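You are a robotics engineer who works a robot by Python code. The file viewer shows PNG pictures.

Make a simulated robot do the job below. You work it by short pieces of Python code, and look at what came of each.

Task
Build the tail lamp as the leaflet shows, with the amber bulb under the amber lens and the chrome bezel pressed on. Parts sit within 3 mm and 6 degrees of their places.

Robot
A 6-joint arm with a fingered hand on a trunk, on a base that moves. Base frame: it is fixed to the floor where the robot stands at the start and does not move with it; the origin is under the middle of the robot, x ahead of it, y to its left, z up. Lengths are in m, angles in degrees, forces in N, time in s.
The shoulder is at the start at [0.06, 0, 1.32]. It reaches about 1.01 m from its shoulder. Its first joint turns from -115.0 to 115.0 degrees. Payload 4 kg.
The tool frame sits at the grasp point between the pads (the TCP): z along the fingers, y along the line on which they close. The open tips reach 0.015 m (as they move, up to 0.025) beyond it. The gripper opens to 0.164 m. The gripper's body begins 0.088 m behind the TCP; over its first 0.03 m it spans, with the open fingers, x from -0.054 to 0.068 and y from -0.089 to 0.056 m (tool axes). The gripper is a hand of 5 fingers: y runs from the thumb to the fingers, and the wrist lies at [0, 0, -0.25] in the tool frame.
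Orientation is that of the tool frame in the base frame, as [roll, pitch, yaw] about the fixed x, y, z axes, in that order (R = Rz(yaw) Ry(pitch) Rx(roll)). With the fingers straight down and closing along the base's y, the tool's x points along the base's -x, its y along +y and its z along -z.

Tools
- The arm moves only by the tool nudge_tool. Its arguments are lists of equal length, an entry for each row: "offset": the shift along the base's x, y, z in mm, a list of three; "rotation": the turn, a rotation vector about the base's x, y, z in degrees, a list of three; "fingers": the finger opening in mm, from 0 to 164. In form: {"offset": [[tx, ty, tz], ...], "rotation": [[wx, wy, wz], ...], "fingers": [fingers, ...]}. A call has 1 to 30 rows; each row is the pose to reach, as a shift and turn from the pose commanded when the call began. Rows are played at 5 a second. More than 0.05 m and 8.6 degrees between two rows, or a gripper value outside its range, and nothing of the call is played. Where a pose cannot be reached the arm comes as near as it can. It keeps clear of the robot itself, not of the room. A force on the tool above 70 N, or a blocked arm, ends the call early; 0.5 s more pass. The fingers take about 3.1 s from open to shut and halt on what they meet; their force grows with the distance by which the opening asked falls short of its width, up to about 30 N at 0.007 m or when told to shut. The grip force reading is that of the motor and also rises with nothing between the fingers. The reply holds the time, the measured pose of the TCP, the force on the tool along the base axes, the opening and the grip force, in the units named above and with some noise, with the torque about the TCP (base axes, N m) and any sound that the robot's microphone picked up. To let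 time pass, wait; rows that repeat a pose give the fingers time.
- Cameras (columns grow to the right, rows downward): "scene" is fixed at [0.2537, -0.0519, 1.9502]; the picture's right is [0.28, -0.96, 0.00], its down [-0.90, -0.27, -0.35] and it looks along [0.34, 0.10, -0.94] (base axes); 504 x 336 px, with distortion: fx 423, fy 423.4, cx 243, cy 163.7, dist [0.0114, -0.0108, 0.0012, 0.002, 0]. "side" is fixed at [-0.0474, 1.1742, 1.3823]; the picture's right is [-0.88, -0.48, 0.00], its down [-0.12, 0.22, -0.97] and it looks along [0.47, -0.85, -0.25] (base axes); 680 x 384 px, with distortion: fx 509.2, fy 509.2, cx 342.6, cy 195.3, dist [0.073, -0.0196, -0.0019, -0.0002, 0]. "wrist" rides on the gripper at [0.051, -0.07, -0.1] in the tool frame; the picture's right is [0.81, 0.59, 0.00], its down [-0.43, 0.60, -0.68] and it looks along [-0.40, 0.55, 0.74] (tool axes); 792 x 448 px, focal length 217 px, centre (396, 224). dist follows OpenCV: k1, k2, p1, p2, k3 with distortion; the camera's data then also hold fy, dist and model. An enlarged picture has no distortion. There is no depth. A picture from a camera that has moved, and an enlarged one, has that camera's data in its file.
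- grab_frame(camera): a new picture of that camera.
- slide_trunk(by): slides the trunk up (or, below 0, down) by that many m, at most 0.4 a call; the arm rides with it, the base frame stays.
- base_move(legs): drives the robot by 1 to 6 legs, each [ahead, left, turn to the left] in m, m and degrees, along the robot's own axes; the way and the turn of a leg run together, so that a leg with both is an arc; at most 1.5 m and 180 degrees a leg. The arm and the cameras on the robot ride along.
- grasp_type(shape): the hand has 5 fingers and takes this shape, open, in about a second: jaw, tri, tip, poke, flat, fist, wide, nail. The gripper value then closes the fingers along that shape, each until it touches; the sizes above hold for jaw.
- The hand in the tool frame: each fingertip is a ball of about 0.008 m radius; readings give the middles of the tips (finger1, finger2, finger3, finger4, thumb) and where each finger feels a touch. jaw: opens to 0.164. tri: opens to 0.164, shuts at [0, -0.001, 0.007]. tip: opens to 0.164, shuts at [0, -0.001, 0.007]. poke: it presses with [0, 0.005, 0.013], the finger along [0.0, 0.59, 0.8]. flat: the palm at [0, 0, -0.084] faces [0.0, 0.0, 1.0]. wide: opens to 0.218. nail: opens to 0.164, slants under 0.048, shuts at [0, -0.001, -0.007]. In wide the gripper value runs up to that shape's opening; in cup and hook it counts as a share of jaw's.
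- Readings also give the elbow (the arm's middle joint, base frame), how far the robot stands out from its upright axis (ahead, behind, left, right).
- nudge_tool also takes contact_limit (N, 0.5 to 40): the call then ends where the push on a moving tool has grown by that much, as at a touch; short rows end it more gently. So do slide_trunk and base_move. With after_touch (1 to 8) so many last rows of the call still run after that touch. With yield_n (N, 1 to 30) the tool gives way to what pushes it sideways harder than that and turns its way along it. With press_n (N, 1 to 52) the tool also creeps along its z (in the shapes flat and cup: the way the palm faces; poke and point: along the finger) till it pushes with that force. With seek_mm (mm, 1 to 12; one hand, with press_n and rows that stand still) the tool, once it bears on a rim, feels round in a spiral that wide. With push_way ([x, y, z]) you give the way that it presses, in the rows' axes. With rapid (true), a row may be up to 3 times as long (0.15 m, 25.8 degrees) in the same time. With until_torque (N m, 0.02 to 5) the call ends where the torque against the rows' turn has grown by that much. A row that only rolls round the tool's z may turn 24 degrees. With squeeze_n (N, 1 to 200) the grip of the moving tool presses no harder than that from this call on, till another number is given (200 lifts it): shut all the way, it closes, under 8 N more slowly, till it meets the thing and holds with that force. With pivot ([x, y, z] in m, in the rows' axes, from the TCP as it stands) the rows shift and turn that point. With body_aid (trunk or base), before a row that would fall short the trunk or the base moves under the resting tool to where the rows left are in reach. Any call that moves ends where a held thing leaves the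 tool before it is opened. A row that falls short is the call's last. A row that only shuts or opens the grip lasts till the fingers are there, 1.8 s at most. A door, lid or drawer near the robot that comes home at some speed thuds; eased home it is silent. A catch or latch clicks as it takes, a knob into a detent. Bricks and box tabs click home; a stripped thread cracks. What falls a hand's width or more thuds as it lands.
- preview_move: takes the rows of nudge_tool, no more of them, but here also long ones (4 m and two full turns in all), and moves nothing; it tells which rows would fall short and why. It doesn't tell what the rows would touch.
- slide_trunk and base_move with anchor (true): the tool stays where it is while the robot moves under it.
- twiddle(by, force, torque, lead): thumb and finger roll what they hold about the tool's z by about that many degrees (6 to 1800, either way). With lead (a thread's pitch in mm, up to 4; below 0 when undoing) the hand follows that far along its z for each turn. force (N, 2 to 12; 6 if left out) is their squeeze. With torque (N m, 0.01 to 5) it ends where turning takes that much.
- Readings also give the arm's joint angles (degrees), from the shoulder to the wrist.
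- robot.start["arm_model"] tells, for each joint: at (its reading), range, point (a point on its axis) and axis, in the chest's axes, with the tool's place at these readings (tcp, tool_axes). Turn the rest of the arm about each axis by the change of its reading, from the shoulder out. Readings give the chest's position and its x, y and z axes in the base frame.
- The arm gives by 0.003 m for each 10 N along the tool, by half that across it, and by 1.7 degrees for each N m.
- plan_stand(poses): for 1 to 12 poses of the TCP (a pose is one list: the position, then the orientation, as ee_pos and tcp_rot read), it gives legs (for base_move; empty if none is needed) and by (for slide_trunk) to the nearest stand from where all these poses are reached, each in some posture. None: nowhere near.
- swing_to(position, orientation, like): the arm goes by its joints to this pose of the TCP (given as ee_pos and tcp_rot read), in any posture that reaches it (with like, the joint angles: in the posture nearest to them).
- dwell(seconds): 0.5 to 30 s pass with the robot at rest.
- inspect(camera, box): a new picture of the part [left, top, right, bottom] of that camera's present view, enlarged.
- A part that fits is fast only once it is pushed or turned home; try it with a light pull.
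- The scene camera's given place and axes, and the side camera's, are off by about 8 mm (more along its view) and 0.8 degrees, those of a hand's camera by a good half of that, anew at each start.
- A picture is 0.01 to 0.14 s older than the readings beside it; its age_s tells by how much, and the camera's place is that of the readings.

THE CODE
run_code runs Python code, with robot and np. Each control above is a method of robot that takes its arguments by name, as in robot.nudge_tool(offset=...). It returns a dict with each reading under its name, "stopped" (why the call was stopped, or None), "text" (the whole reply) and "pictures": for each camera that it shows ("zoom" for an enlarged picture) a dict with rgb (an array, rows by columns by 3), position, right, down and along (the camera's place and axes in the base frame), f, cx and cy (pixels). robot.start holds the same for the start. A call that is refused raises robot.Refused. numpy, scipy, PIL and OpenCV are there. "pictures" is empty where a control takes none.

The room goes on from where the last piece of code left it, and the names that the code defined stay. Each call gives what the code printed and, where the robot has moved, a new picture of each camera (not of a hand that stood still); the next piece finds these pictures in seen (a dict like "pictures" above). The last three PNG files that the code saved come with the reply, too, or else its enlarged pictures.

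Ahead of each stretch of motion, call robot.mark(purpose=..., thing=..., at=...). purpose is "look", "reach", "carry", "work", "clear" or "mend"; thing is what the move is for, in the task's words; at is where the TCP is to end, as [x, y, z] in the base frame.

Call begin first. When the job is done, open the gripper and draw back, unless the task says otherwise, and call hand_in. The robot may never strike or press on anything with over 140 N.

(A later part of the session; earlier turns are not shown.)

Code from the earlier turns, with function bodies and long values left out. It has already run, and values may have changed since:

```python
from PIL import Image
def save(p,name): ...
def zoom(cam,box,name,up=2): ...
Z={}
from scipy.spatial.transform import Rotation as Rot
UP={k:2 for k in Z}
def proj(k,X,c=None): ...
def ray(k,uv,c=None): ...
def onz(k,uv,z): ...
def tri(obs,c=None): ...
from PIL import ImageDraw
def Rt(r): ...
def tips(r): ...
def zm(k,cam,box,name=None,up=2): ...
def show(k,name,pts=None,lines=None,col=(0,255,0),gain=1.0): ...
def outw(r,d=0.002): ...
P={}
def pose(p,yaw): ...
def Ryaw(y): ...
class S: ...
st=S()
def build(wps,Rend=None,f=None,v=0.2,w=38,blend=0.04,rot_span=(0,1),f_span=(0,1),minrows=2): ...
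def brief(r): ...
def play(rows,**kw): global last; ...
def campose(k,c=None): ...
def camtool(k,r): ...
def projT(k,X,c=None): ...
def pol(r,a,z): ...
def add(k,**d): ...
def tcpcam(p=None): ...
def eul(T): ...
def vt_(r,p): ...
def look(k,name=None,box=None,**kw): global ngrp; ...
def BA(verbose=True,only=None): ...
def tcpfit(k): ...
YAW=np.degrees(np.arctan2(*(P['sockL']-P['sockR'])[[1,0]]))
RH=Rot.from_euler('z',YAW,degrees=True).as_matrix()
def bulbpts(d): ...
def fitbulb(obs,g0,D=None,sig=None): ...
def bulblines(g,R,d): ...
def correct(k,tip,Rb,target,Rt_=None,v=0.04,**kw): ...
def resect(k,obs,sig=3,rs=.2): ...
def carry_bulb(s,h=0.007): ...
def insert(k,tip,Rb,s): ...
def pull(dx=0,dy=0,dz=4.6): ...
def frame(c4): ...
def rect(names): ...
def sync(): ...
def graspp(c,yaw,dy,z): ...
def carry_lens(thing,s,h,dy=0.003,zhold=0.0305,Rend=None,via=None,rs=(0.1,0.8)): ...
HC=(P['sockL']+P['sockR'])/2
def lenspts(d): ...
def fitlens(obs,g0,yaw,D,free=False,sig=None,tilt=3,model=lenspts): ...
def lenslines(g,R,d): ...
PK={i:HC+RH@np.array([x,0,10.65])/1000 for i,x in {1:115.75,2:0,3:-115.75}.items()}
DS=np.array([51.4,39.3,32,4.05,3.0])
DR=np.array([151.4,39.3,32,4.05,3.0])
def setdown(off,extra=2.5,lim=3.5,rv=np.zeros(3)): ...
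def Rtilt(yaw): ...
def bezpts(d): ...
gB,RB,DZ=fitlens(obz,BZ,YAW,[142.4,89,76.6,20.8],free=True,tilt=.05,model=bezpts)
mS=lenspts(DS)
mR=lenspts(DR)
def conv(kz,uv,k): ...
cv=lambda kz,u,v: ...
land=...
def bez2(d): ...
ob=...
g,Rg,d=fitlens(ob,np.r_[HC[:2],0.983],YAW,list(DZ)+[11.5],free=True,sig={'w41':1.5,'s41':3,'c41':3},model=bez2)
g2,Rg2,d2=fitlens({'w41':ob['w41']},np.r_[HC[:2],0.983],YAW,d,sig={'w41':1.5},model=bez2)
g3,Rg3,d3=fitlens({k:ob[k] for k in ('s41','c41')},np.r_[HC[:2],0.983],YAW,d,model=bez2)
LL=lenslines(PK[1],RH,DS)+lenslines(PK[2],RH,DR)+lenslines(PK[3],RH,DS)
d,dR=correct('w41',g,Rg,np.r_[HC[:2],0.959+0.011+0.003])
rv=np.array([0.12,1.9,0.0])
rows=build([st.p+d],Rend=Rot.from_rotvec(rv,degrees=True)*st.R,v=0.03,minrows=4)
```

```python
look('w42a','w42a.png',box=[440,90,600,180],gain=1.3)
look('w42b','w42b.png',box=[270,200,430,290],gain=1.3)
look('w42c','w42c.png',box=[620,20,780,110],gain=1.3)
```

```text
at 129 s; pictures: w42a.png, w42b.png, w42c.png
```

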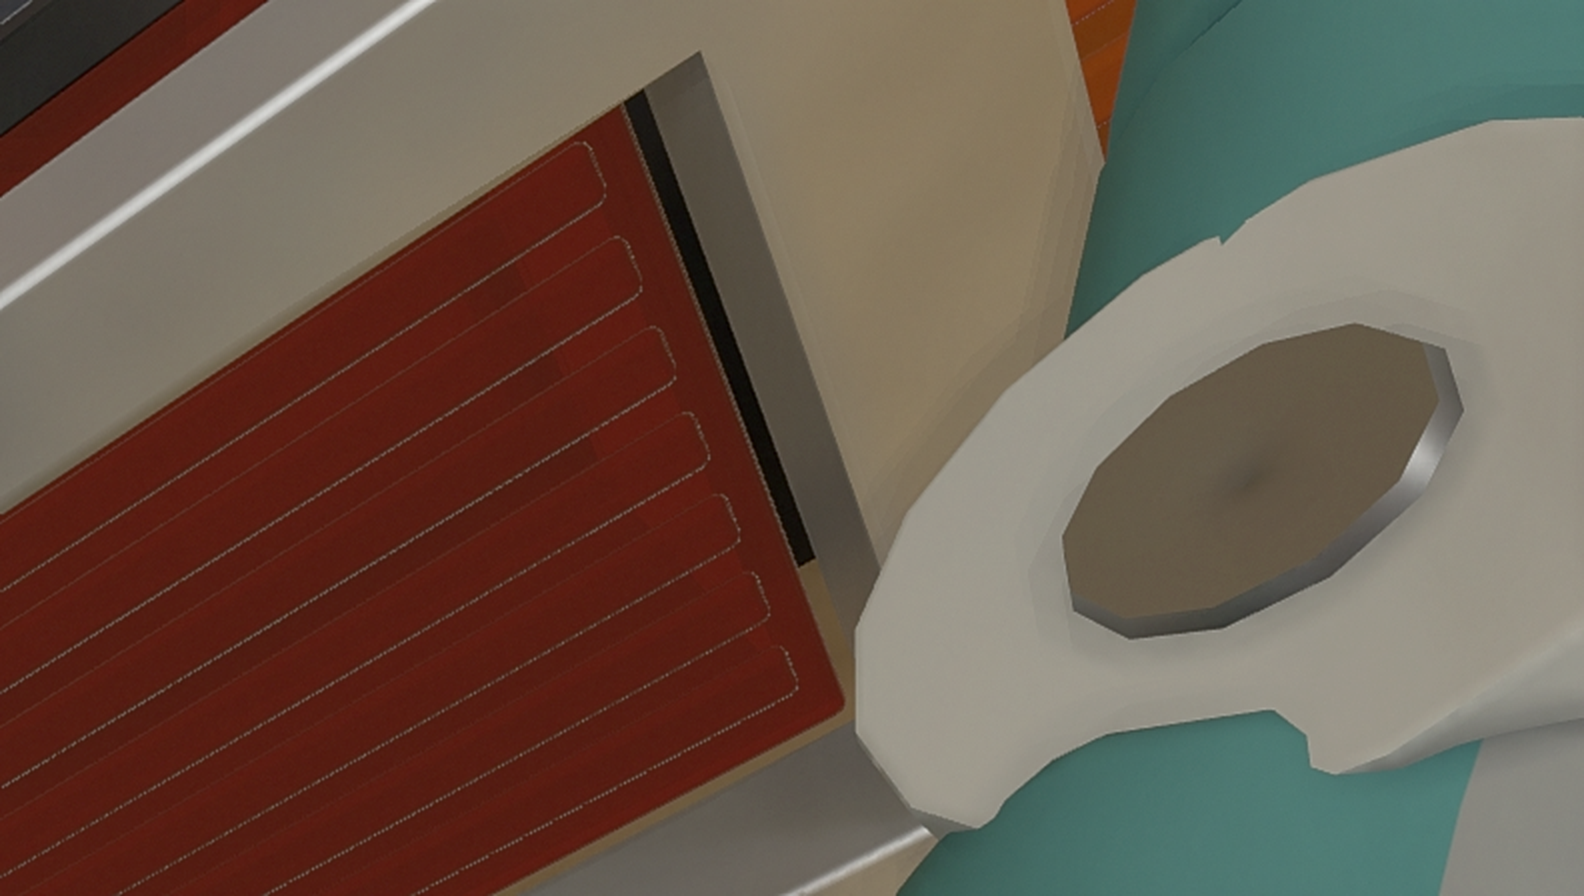

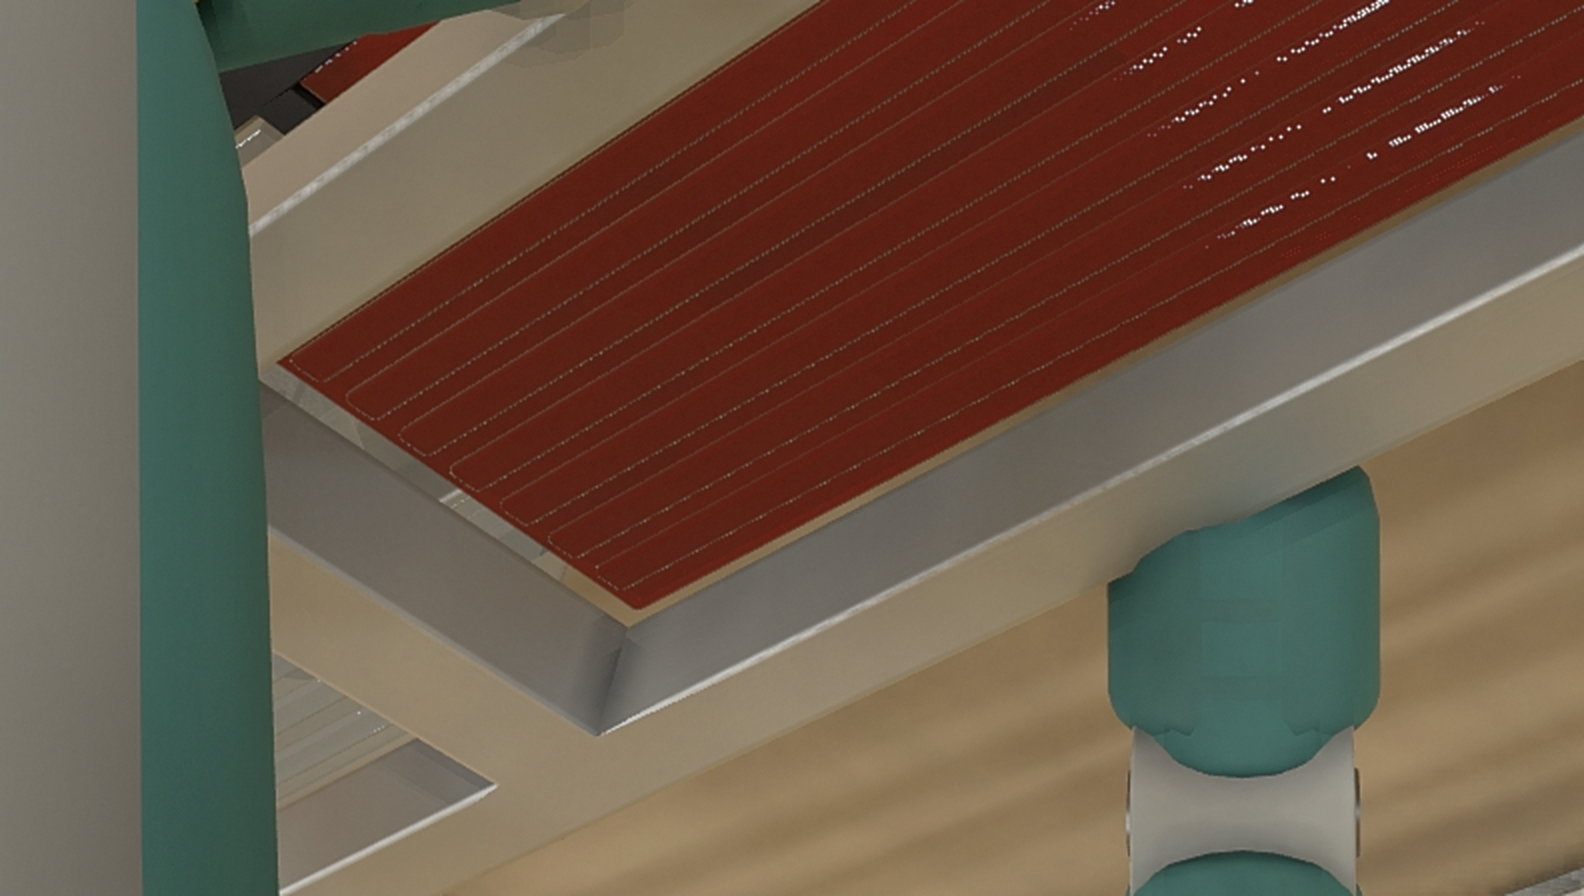

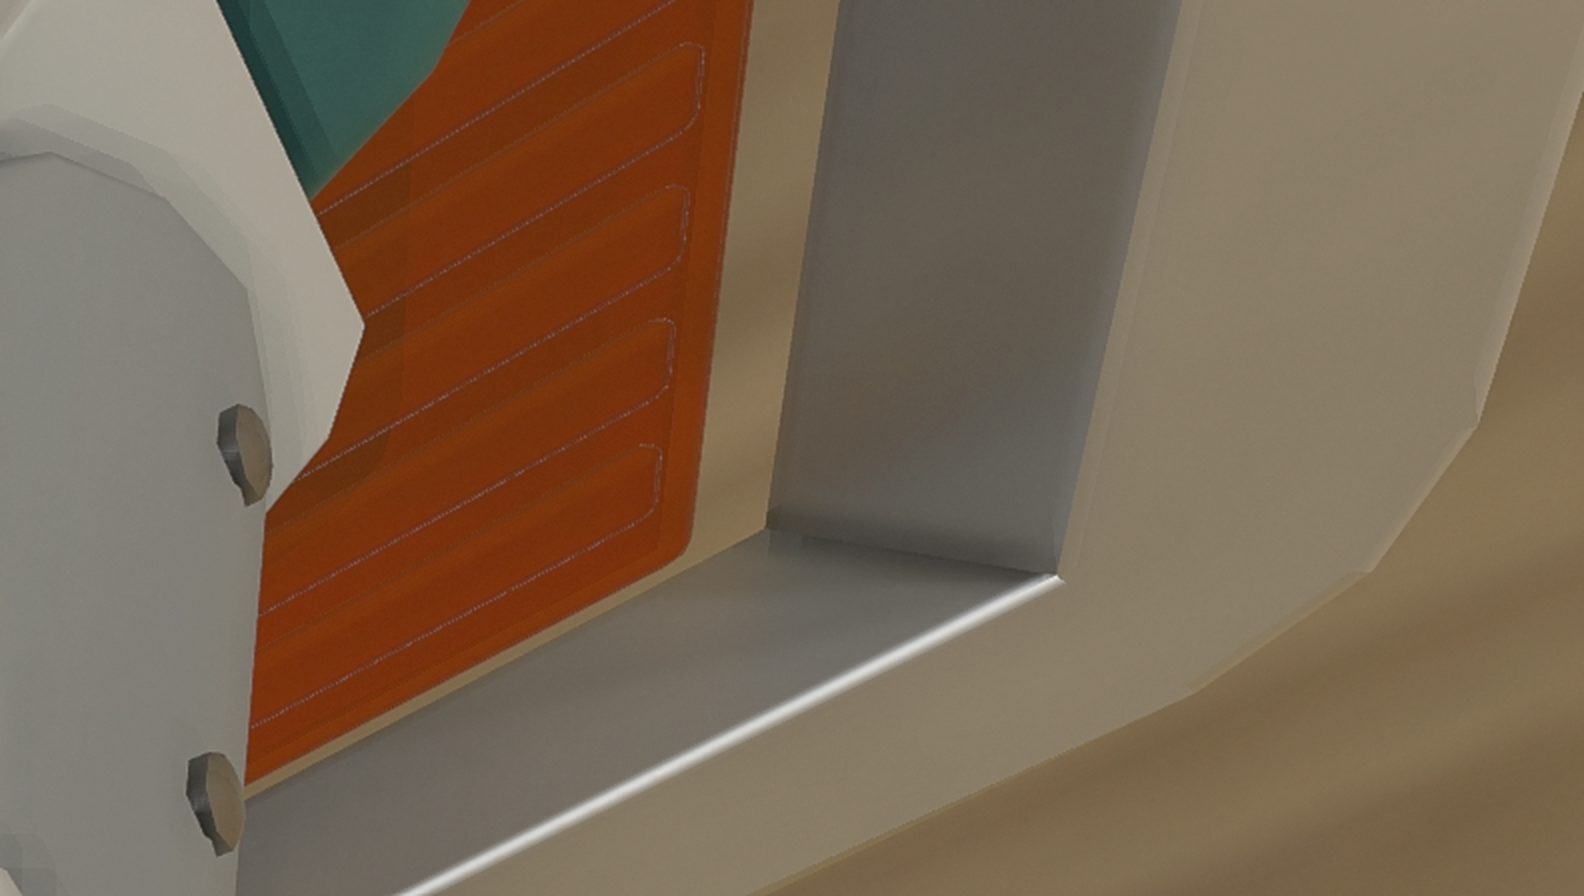

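```python
cv=lambda kz,u,v: conv(kz,(u,v),'w42')
land={'boltL':(850,77),'boltR':(606,299),'rackL':(309,437),'L2tLF':cv('w42a',847,708),'L2tRF':cv('w42b',637,611),'L1tLF':cv('w42c',690,555)}
resect('w42',land,sig=1.5)
D2=[142.68,89.07,76.96,20.77,10.9]
ob={'w42':{'2NL':cv('w42a',701,51),'2FR':cv('w42b',598,736),'2FRb':cv('w42b',627,626),'3FL':cv('w42b',497,785),'1FL':cv('w42c',1058,576),'1FLb':cv('w42c',766,528)},
    's42':{'1FL':(168,534),'1NL':(320,575),'1FR':(360,448),'2FL':(400,429),'2NR':(1005,251),'3NR':(1172,171)},
    'c42':{'3FL':(738,297),'3FR':(891,347),'3NR':(843,461),'2FR':(702,284)}}
g,Rg,d=fitlens(ob,np.r_[HC[:2],0.973],YAW,D2,sig={'w42':1.5,'s42':3,'c42':3},model=bez2)
print('offset in housing axes',RH.T@(g-HC)*1000)
g3,Rg3,d3=fitlens({k:ob[k] for k in ('s42','c42')},np.r_[HC[:2],0.973],YAW,D2,model=bez2)
print('fixed only',RH.T@(g3-HC)*1000)
m=bez2(D2)
for n,lk in (('1FLb','L1tLF'),('1NRb','L1tRN'),('2FLb','L2tLF'),('2FRb','L2tRF'),('2NLb','L2tLN'),('2NRb','L2tRN'),('3FRb','L3tRF'),('3NLb','L3tLN')):
    print(n,np.round(RH.T@(g+Rg@m[n]-P[lk])*1000,1))
```

```text
resect [-1.4 -1.2 -0.7] [-0.12  0.08 -0.26] [ 1.  2.  1.  2. -1.  0. -3. -0. -1. -2.  1. -2.]
tcp [0.6358 0.3018 0.9728] [-178.2355    0.4701   86.5085]
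base [0.6319 0.3019 0.9711] rot [-0.1303 -0.2294  0.1239] dims [142.68  89.07  76.96  20.77  10.9 ]
{'w42': {'2NL': [0, 0], '2FR': [-1, -1], '2FRb': [0, -1], '3FL': [0, -1], '1FL': [0, 0], '1FLb': [0, 1]}, 's42': {'1FL': [1, 0], '1NL': [0, 3], '1FR': [-1, -1], '2FL': [0, 0], '2NR': [1, -1], '3NR': [2, -1]}, 'c42': {'3FL': [1, -1], '3FR': [1, -1], '3NR': [1, -3], '2FR': [3, 0]}}
offset in housing axes [ 0.2948  0.5425 54.8041]
base [0.6316 0.3024 0.9712] rot [0.1212 0.3387 0.1843] dims [142.68  89.07  76.96  20.77  10.9 ]
{'s42': {'1FL': [0, 0], '1NL': [0, 0], '1FR': [-1, 0], '2FL': [0, 0], '2NR': [1, 0], '3NR': [1, 1]}, 'c42': {'3FL': [0, -1], '3FR': [-1, 0], '3NR': [0, -3], '2FR': [1, 1]}}
fixed only [ 0.7696  0.8667 54.8329]
1FLb [ 1.5 -0.3  1.1]
1NRb [-0.8  1.8  1. ]
2FLb [ 1.6 -0.5  1.2]
2FRb [-0.9 -0.8  1.5]
2NLb [1.5 1.8 1. ]
2NRb [-1.   1.5  1.3]
3FRb [-0.9 -0.9  1.6]
3NLb [1.2 1.4 1.3]
at 129 s; pictures: none, as the robot has not moved
```

```python
zq=[-0.6,-2,-4,-7.5,-12,-16.5,-21,-25,-28,-30,-31.5,-33]
fr=[0.7]+[1]*11
r=play(dict(offset=[[0.55*a,-0.2*a,z] for a,z in zip(fr,zq)],rotation=[[0,0,0]]*len(zq),fingers=[st.f]*len(zq)),contact_limit=5)
print(r['text'])
look('w43','w43.png',gain=1.2)
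zm('s43','side',[200,230,330,304],'s43.png')
zm('c43','scene',[95,95,221,179],'c43.png')
```

```text
{'stopped': "stopped in row 5: the force on the tool changed by as much as was asked; the commanded pose now lies on the row's line, as far along as the tool got", 't': 130.3, 'ee_pos': [0.6373, 0.3002, 0.9712], 'tcp_rot': [-178.2, 0.7, 86.2], 'wrist_force': [0.0, 0.0, 0.3], 'ft_torque': [-0.13, -0.02, 0.04], 'width': 0.0613, 'grasp_force': 25.0, 'fingertips': [[0.1033, -0.0343, -0.0031], [0.0216, 0.0297, 0.0057], [-0.0217, 0.0299, 0.0058], [-0.1028, -0.0342, -0.0047], [0.0001, -0.0386, 0.0061]], 'touch': [[0.1034, -0.0339, 0.0033], [0.0222, 0.0251, 0.0057], [-0.0218, 0.0249, 0.0057], [-0.1033, -0.0338, 0.0024], [-0.0005, -0.0341, 0.0064]], 'joint angles': [-34.7, 45.2, 0.0, 102.2, 1.0, 34.3, 37.5], "joints allow a turn about the tool's z of": [130.0, -210.0], 'stopped in row 5': "the force on the tool changed by as much as was asked; the commanded pose now lies on the row's line, as far along as the tool got"}
t: 130.3
ee_pos: [0.6373, 0.3002, 0.9712]
tcp_rot: [-178.2, 0.7, 86.2]
wrist_force: [0.0, 0.0, 0.3]
ft_torque: [-0.13, -0.02, 0.04]
width: 0.0613
grasp_force: 25.0
shape: tri
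fingertips: [[0.1033, -0.0343, -0.0031], [0.0216, 0.0297, 0.0057], [-0.0217, 0.0299, 0.0058], [-0.1028, -0.0342, -0.0047], [0.0001, -0.0386, 0.0061]]
touch: [[0.1034, -0.0339, 0.0033], [0.0222, 0.0251, 0.0057], [-0.0218, 0.0249, 0.0057], [-0.1033, -0.0338, 0.0024], [-0.0005, -0.0341, 0.0064]]
joint angles: [-34.7, 45.2, 0.0, 102.2, 1.0, 34.3, 37.5]
elbow: [0.4365, 0.1576, 1.543]
joints allow a turn about the tool's z of: [130.0, -210.0]
trunk travel left (down, up): [-0.848, 0.142]
robot x, y, heading: [0.1495, -0.0027, 0.0]
stands out: [0.56, 0.331, 0.418, 0.308]
chest position: [0.1506, 0.0035, 1.3204]
chest axes: [[1.0, -0.0014, -0.0015], [0.0014, 1.0, -0.0021], [0.0015, 0.0021, 1.0]]
stopped in row 5: the force on the tool changed by as much as was asked; the commanded pose now lies on the row's line, as far along as the tool got
at 130 s; pictures: scene, wrist, side, w43.png, s43.png, c43.png
```

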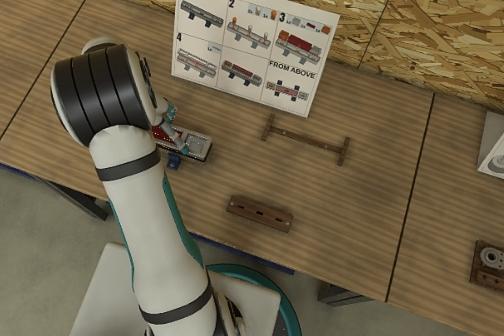

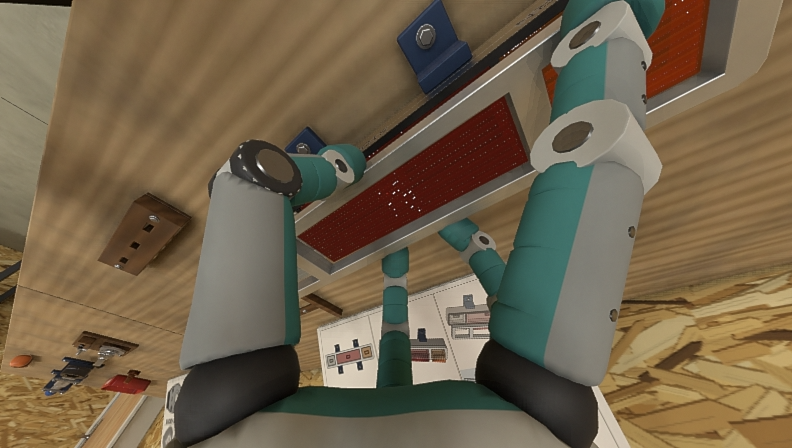

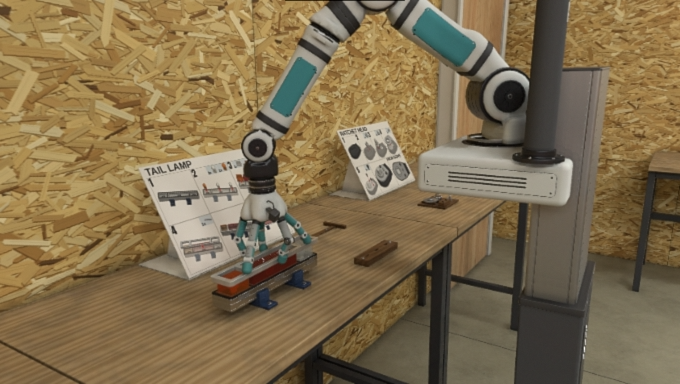

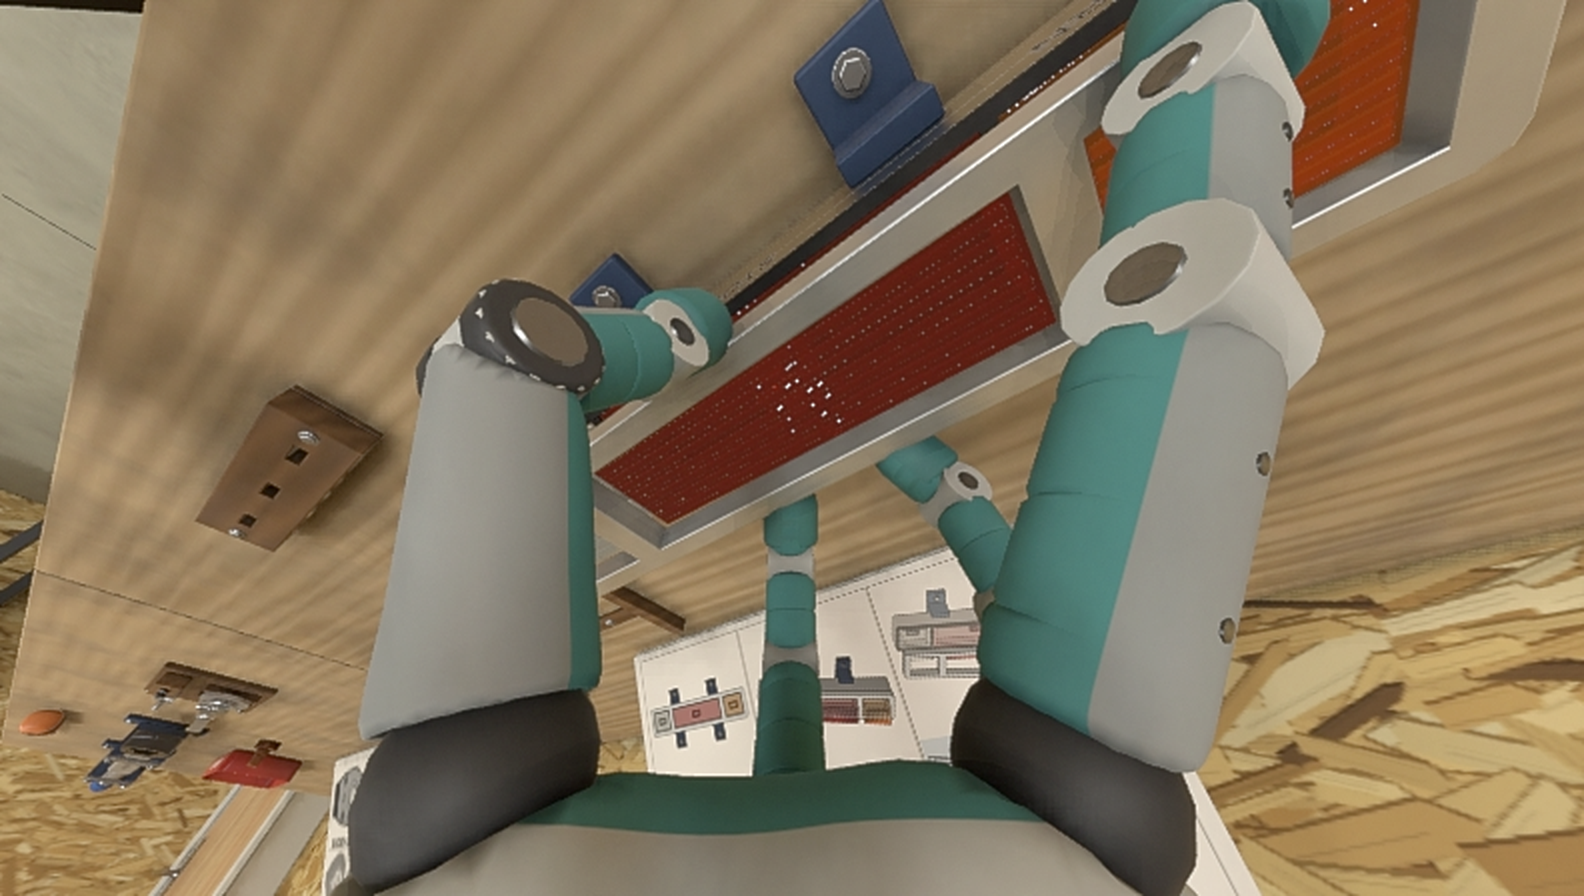

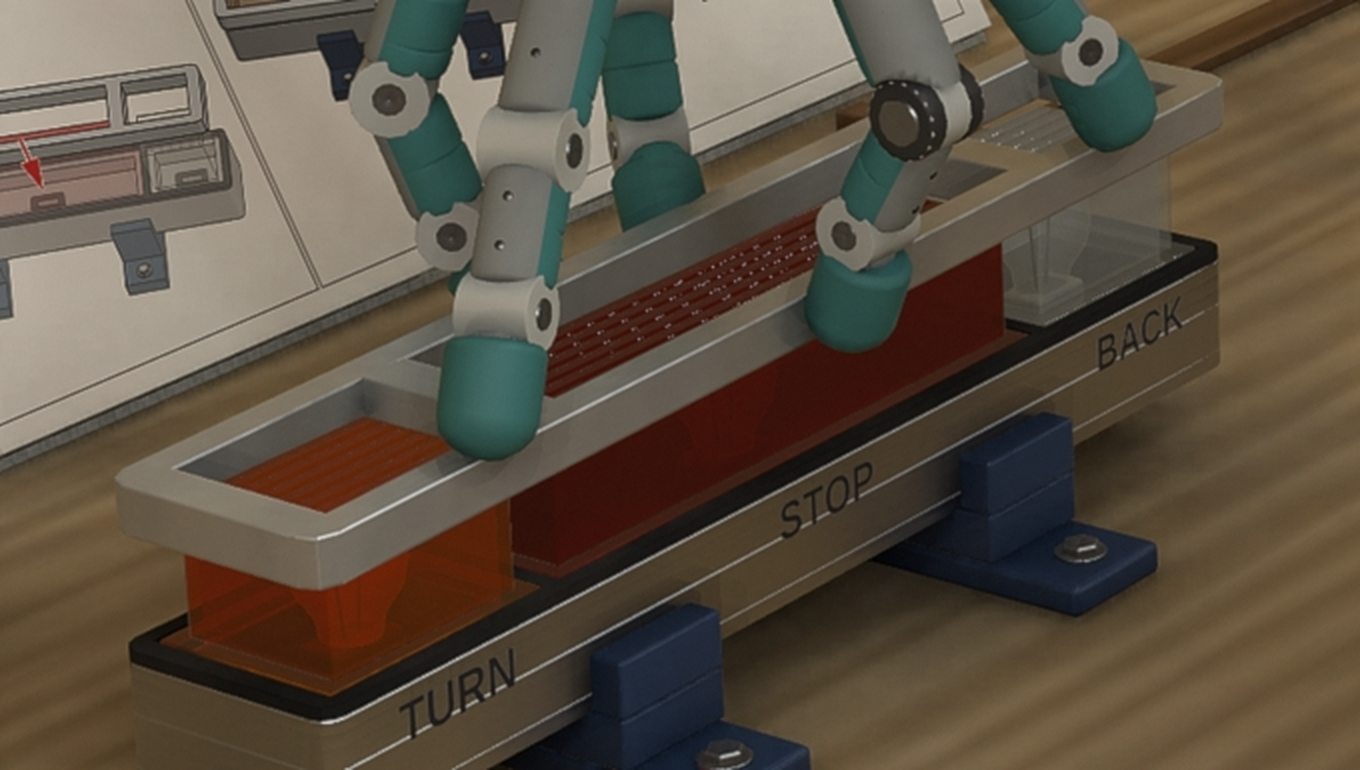

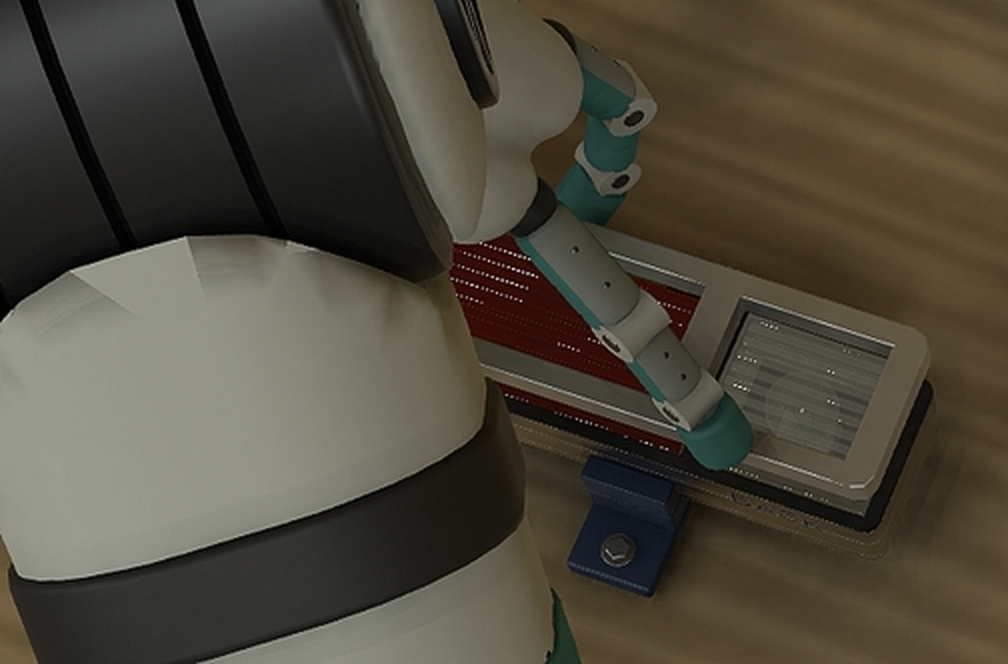

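```python
look('w43a','w43a.png',box=[440,90,600,180],gain=1.3)
look('w43b','w43b.png',box=[270,200,430,290],gain=1.3)
look('w43c','w43c.png',box=[620,20,780,110],gain=1.3)
```

```text
at 130 s; pictures: w43a.png, w43b.png, w43c.png
```

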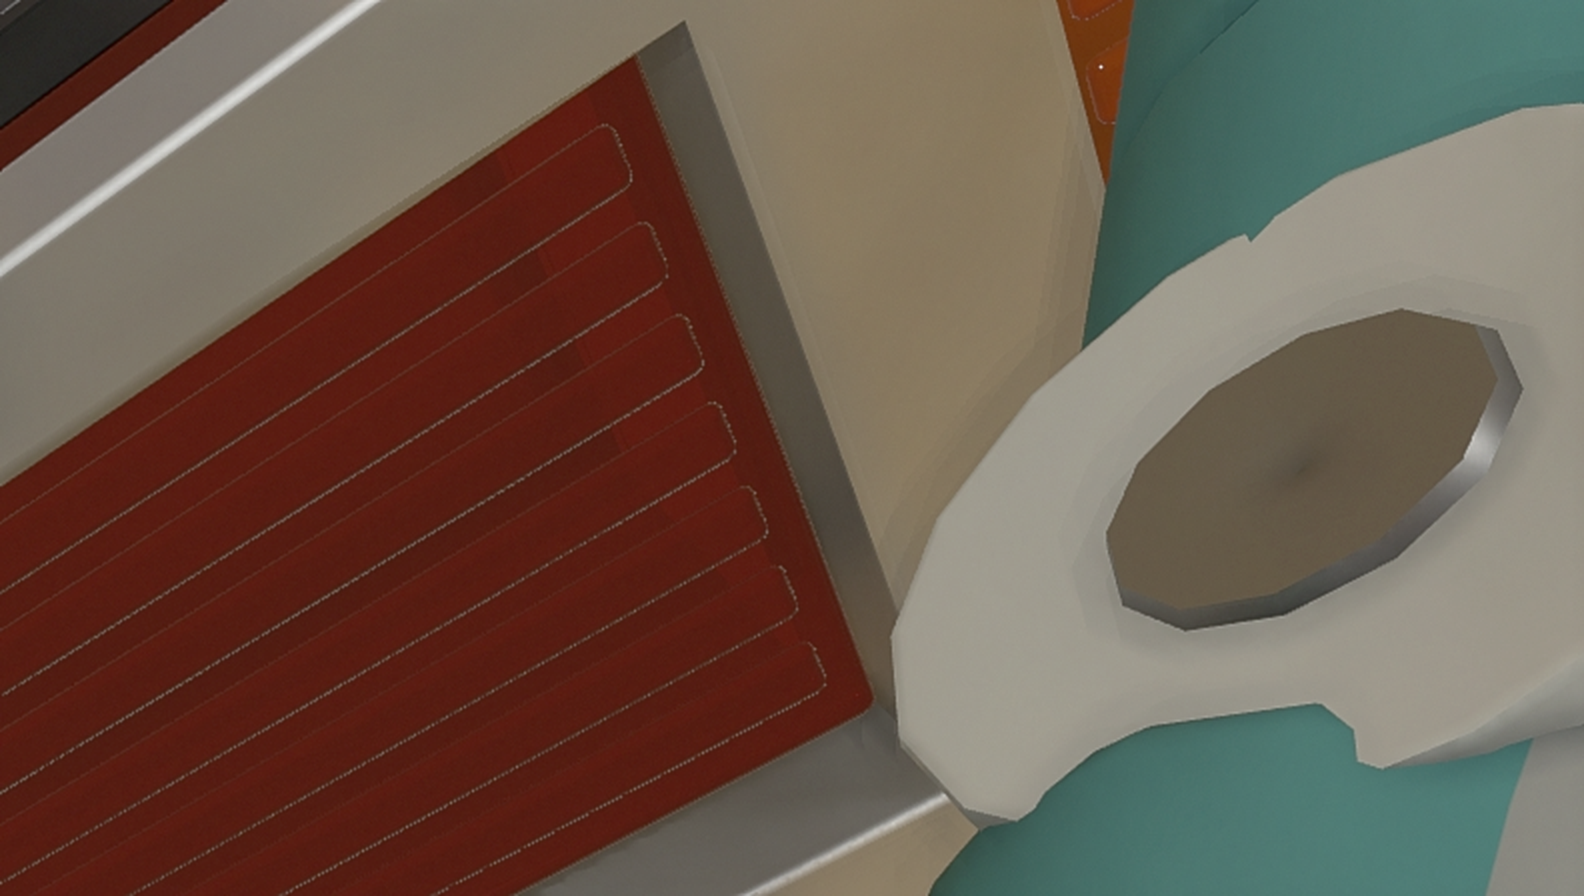

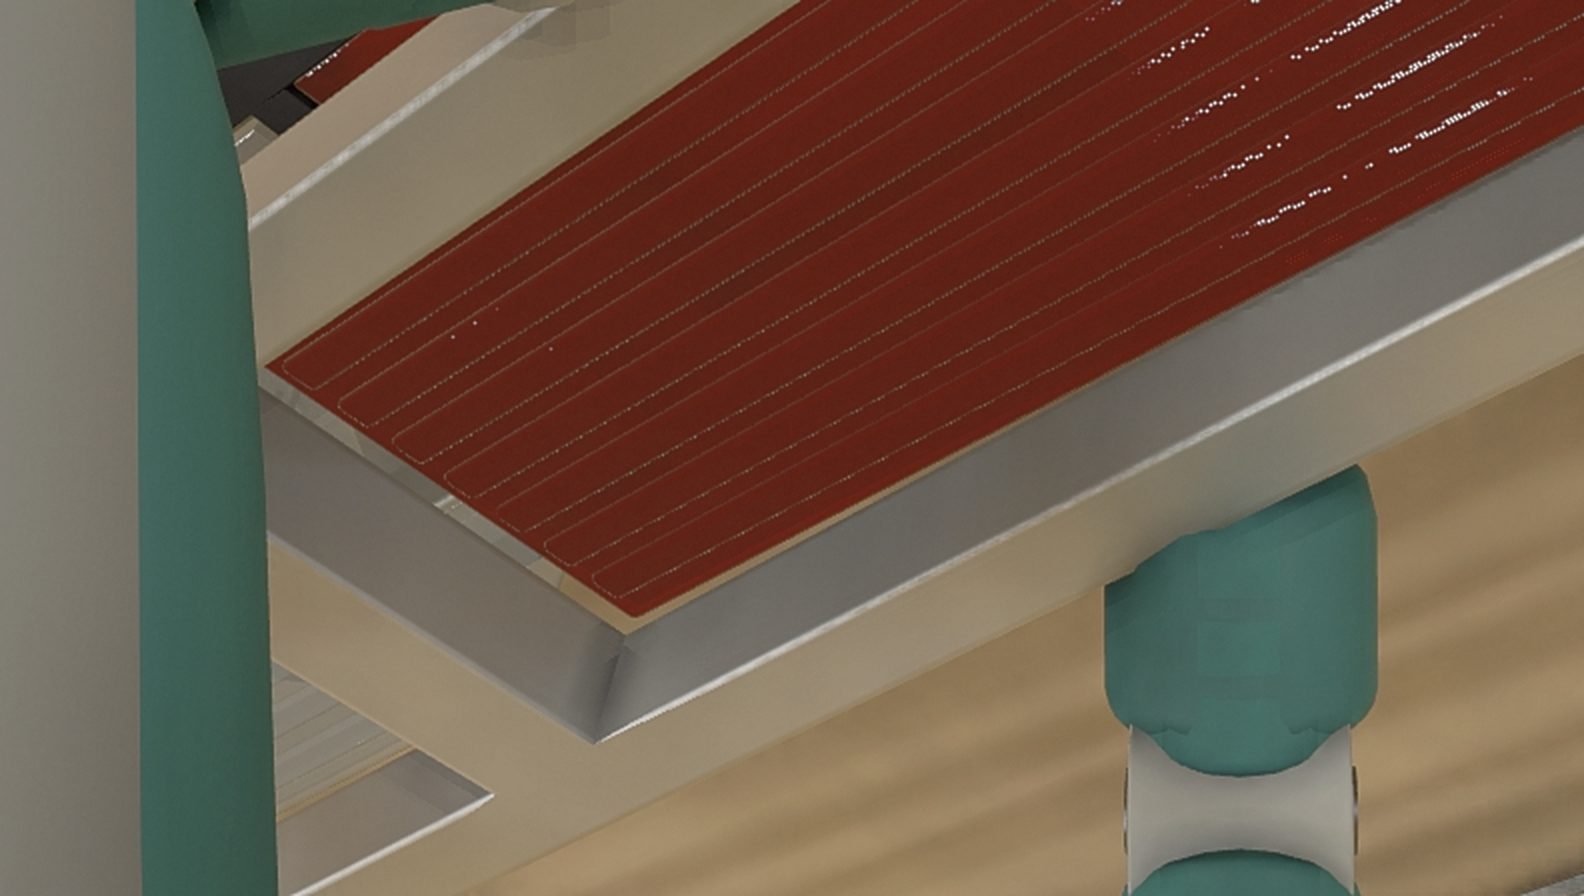

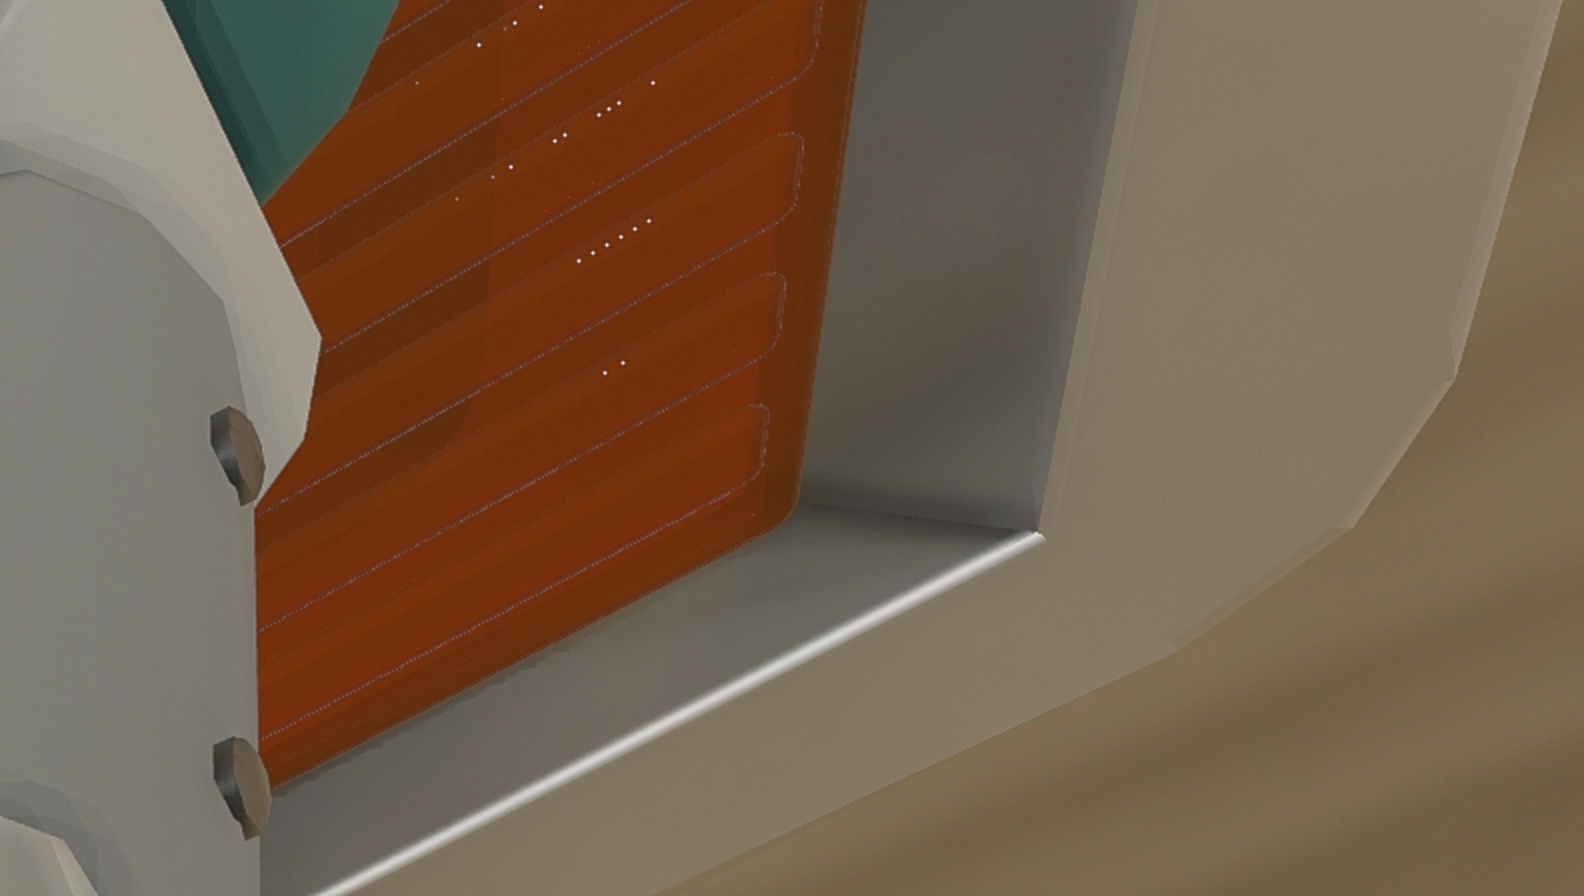

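```python
zm('c43b','scene',[168,120,222,156],'c43b.png'); show('c43b','c43b.png',gain=1.6)
zm('s43b','side',[275,230,325,258],'s43b.png'); show('s43b','s43b.png',gain=1.3)
```

```text
at 130 s; pictures: c43b.png, s43b.png
```

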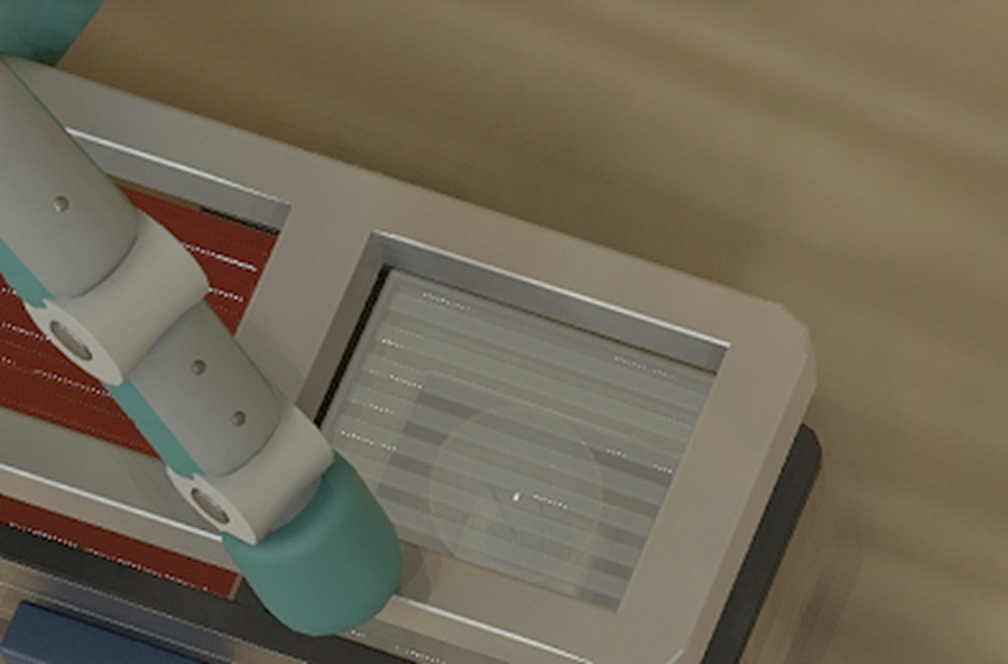

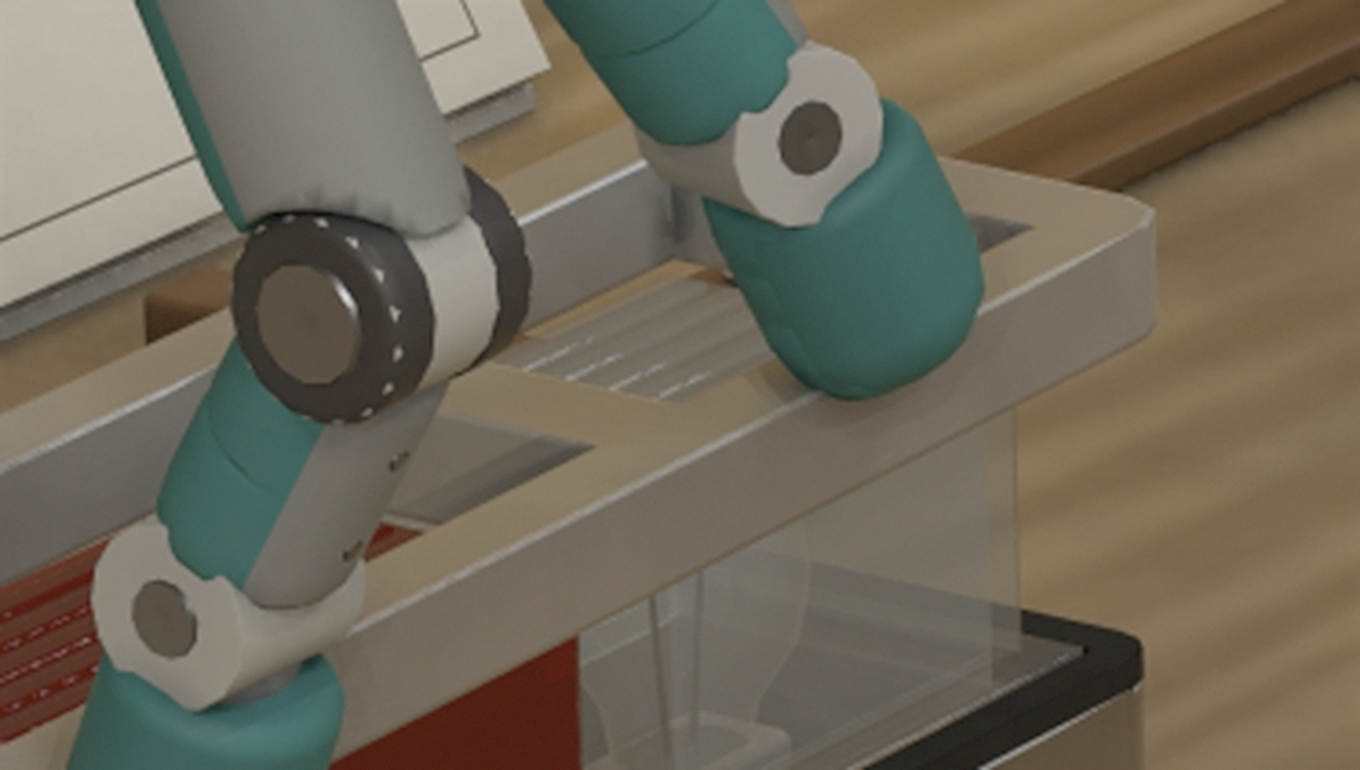

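```python
cv=lambda kz,u,v: conv(kz,(u,v),'w43')
land={'boltL':(852,73),'boltR':(604,298),'rackL':(309,437),'L2tLF':cv('w43a',876,706),'L2tRF':cv('w43b',635,619),'L1tLF':cv('w43c',798,518)}
resect('w43',land,sig=1.5)
ob={'w43':{'2NL':cv('w43a',685,21),'2FR':cv('w43b',596,742),'2FRb':cv('w43b',624,635),'3FL':cv('w43b',494,795),'1FL':cv('w43c',1040,532)},
    's43':{'1FL':(174,468),'1NL':(326,513),'1FR':(364,378),'2FL':(402,360)},
    's43b':{'3NR':(1033,228),'2NR':(597,447),'3FRb':(680,258)},
    'c43b':{'3FL':(373,231),'3FLb':(386,264),'3FR':(730,346),'3NR':(617,612),'2FR':(292,205)}}
g,Rg,d=fitlens(ob,np.r_[HC[:2],0.970],YAW,D2,sig={'w43':1.5,'s43':3,'s43b':6,'c43b':5},model=bez2)
print('offset in housing axes',RH.T@(g-HC)*1000)
m=bez2(D2)
for n,lk in (('1FLb','L1tLF'),('1NRb','L1tRN'),('2FLb','L2tLF'),('2FRb','L2tRF'),('2NLb','L2tLN'),('2NRb','L2tRN'),('3FRb','L3tRF'),('3FLb','L3tLF'),('3NLb','L3tLN'),('3NRb','L3tRN')):
    print(n,np.round(RH.T@(g+Rg@m[n]-P[lk])*1000,1))
def bezlines(g,Rg):
    L=[]
    for i in '123':
        for s in ('','b'): L.append([g+Rg@m[i+c+s] for c in ('NL','FL','FR','NR','NL')])
    return L
for k in ('c43b','s43b','w43b'):
    show(k,k+'o.png',lines=LL,gain=1.5)
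    im=Image.open(k+'o.png'); dr=ImageDraw.Draw(im)
    for L in bezlines(g,Rg): dr.line([tuple(x) for x in proj(k,np.array(L))],fill=(0,128,255))
    im.save(k+'o.png')
```

```text
resect [ 0.1 -1.1 -0.9] [-0.09  0.   -0.18] [ 1.  1.  2.  2. -1.  1. -1.  0. -0. -2.  0. -1.]
tcp [0.6364 0.3008 0.9707] [-178.3057    0.7761   86.3311]
base [0.6318 0.3011 0.9692] rot [-1.0639 -0.7561  0.1795] dims [142.68  89.07  76.96  20.77  10.9 ]
{'w43': {'2NL': [1, 0], '2FR': [-1, 0], '2FRb': [0, -1], '3FL': [-1, -1], '1FL': [0, 0]}, 's43': {'1FL': [0, 1], '1NL': [-1, 2], '1FR': [-1, 0], '2FL': [2, -2]}, 's43b': {'3NR': [0, -1], '2NR': [-1, 0], '3FRb': [-6, -1]}, 'c43b': {'3FL': [2, 1], '3FLb': [0, 0], '3FR': [0, 1], '3NR': [3, -3], '2FR': [3, 1]}}
offset in housing axes [-0.4697  0.6377 52.8346]
1FLb [ 0.6 -0.2 -2.9]
1NRb [-1.7  1.9 -2.6]
2FLb [ 0.7 -0.4 -1.8]
2FRb [-1.8 -0.9  0.9]
2NLb [ 0.5  1.8 -2.4]
2NRb [-2.   1.4  0.4]
3FRb [-1.8 -1.1  2.1]
3FLb [ 0.4 -0.9  1.2]
3NLb [0.3 1.3 0.6]
3NRb [-1.9  1.2  1.5]
at 130 s; pictures: c43bo.png, s43bo.png, w43bo.png
```

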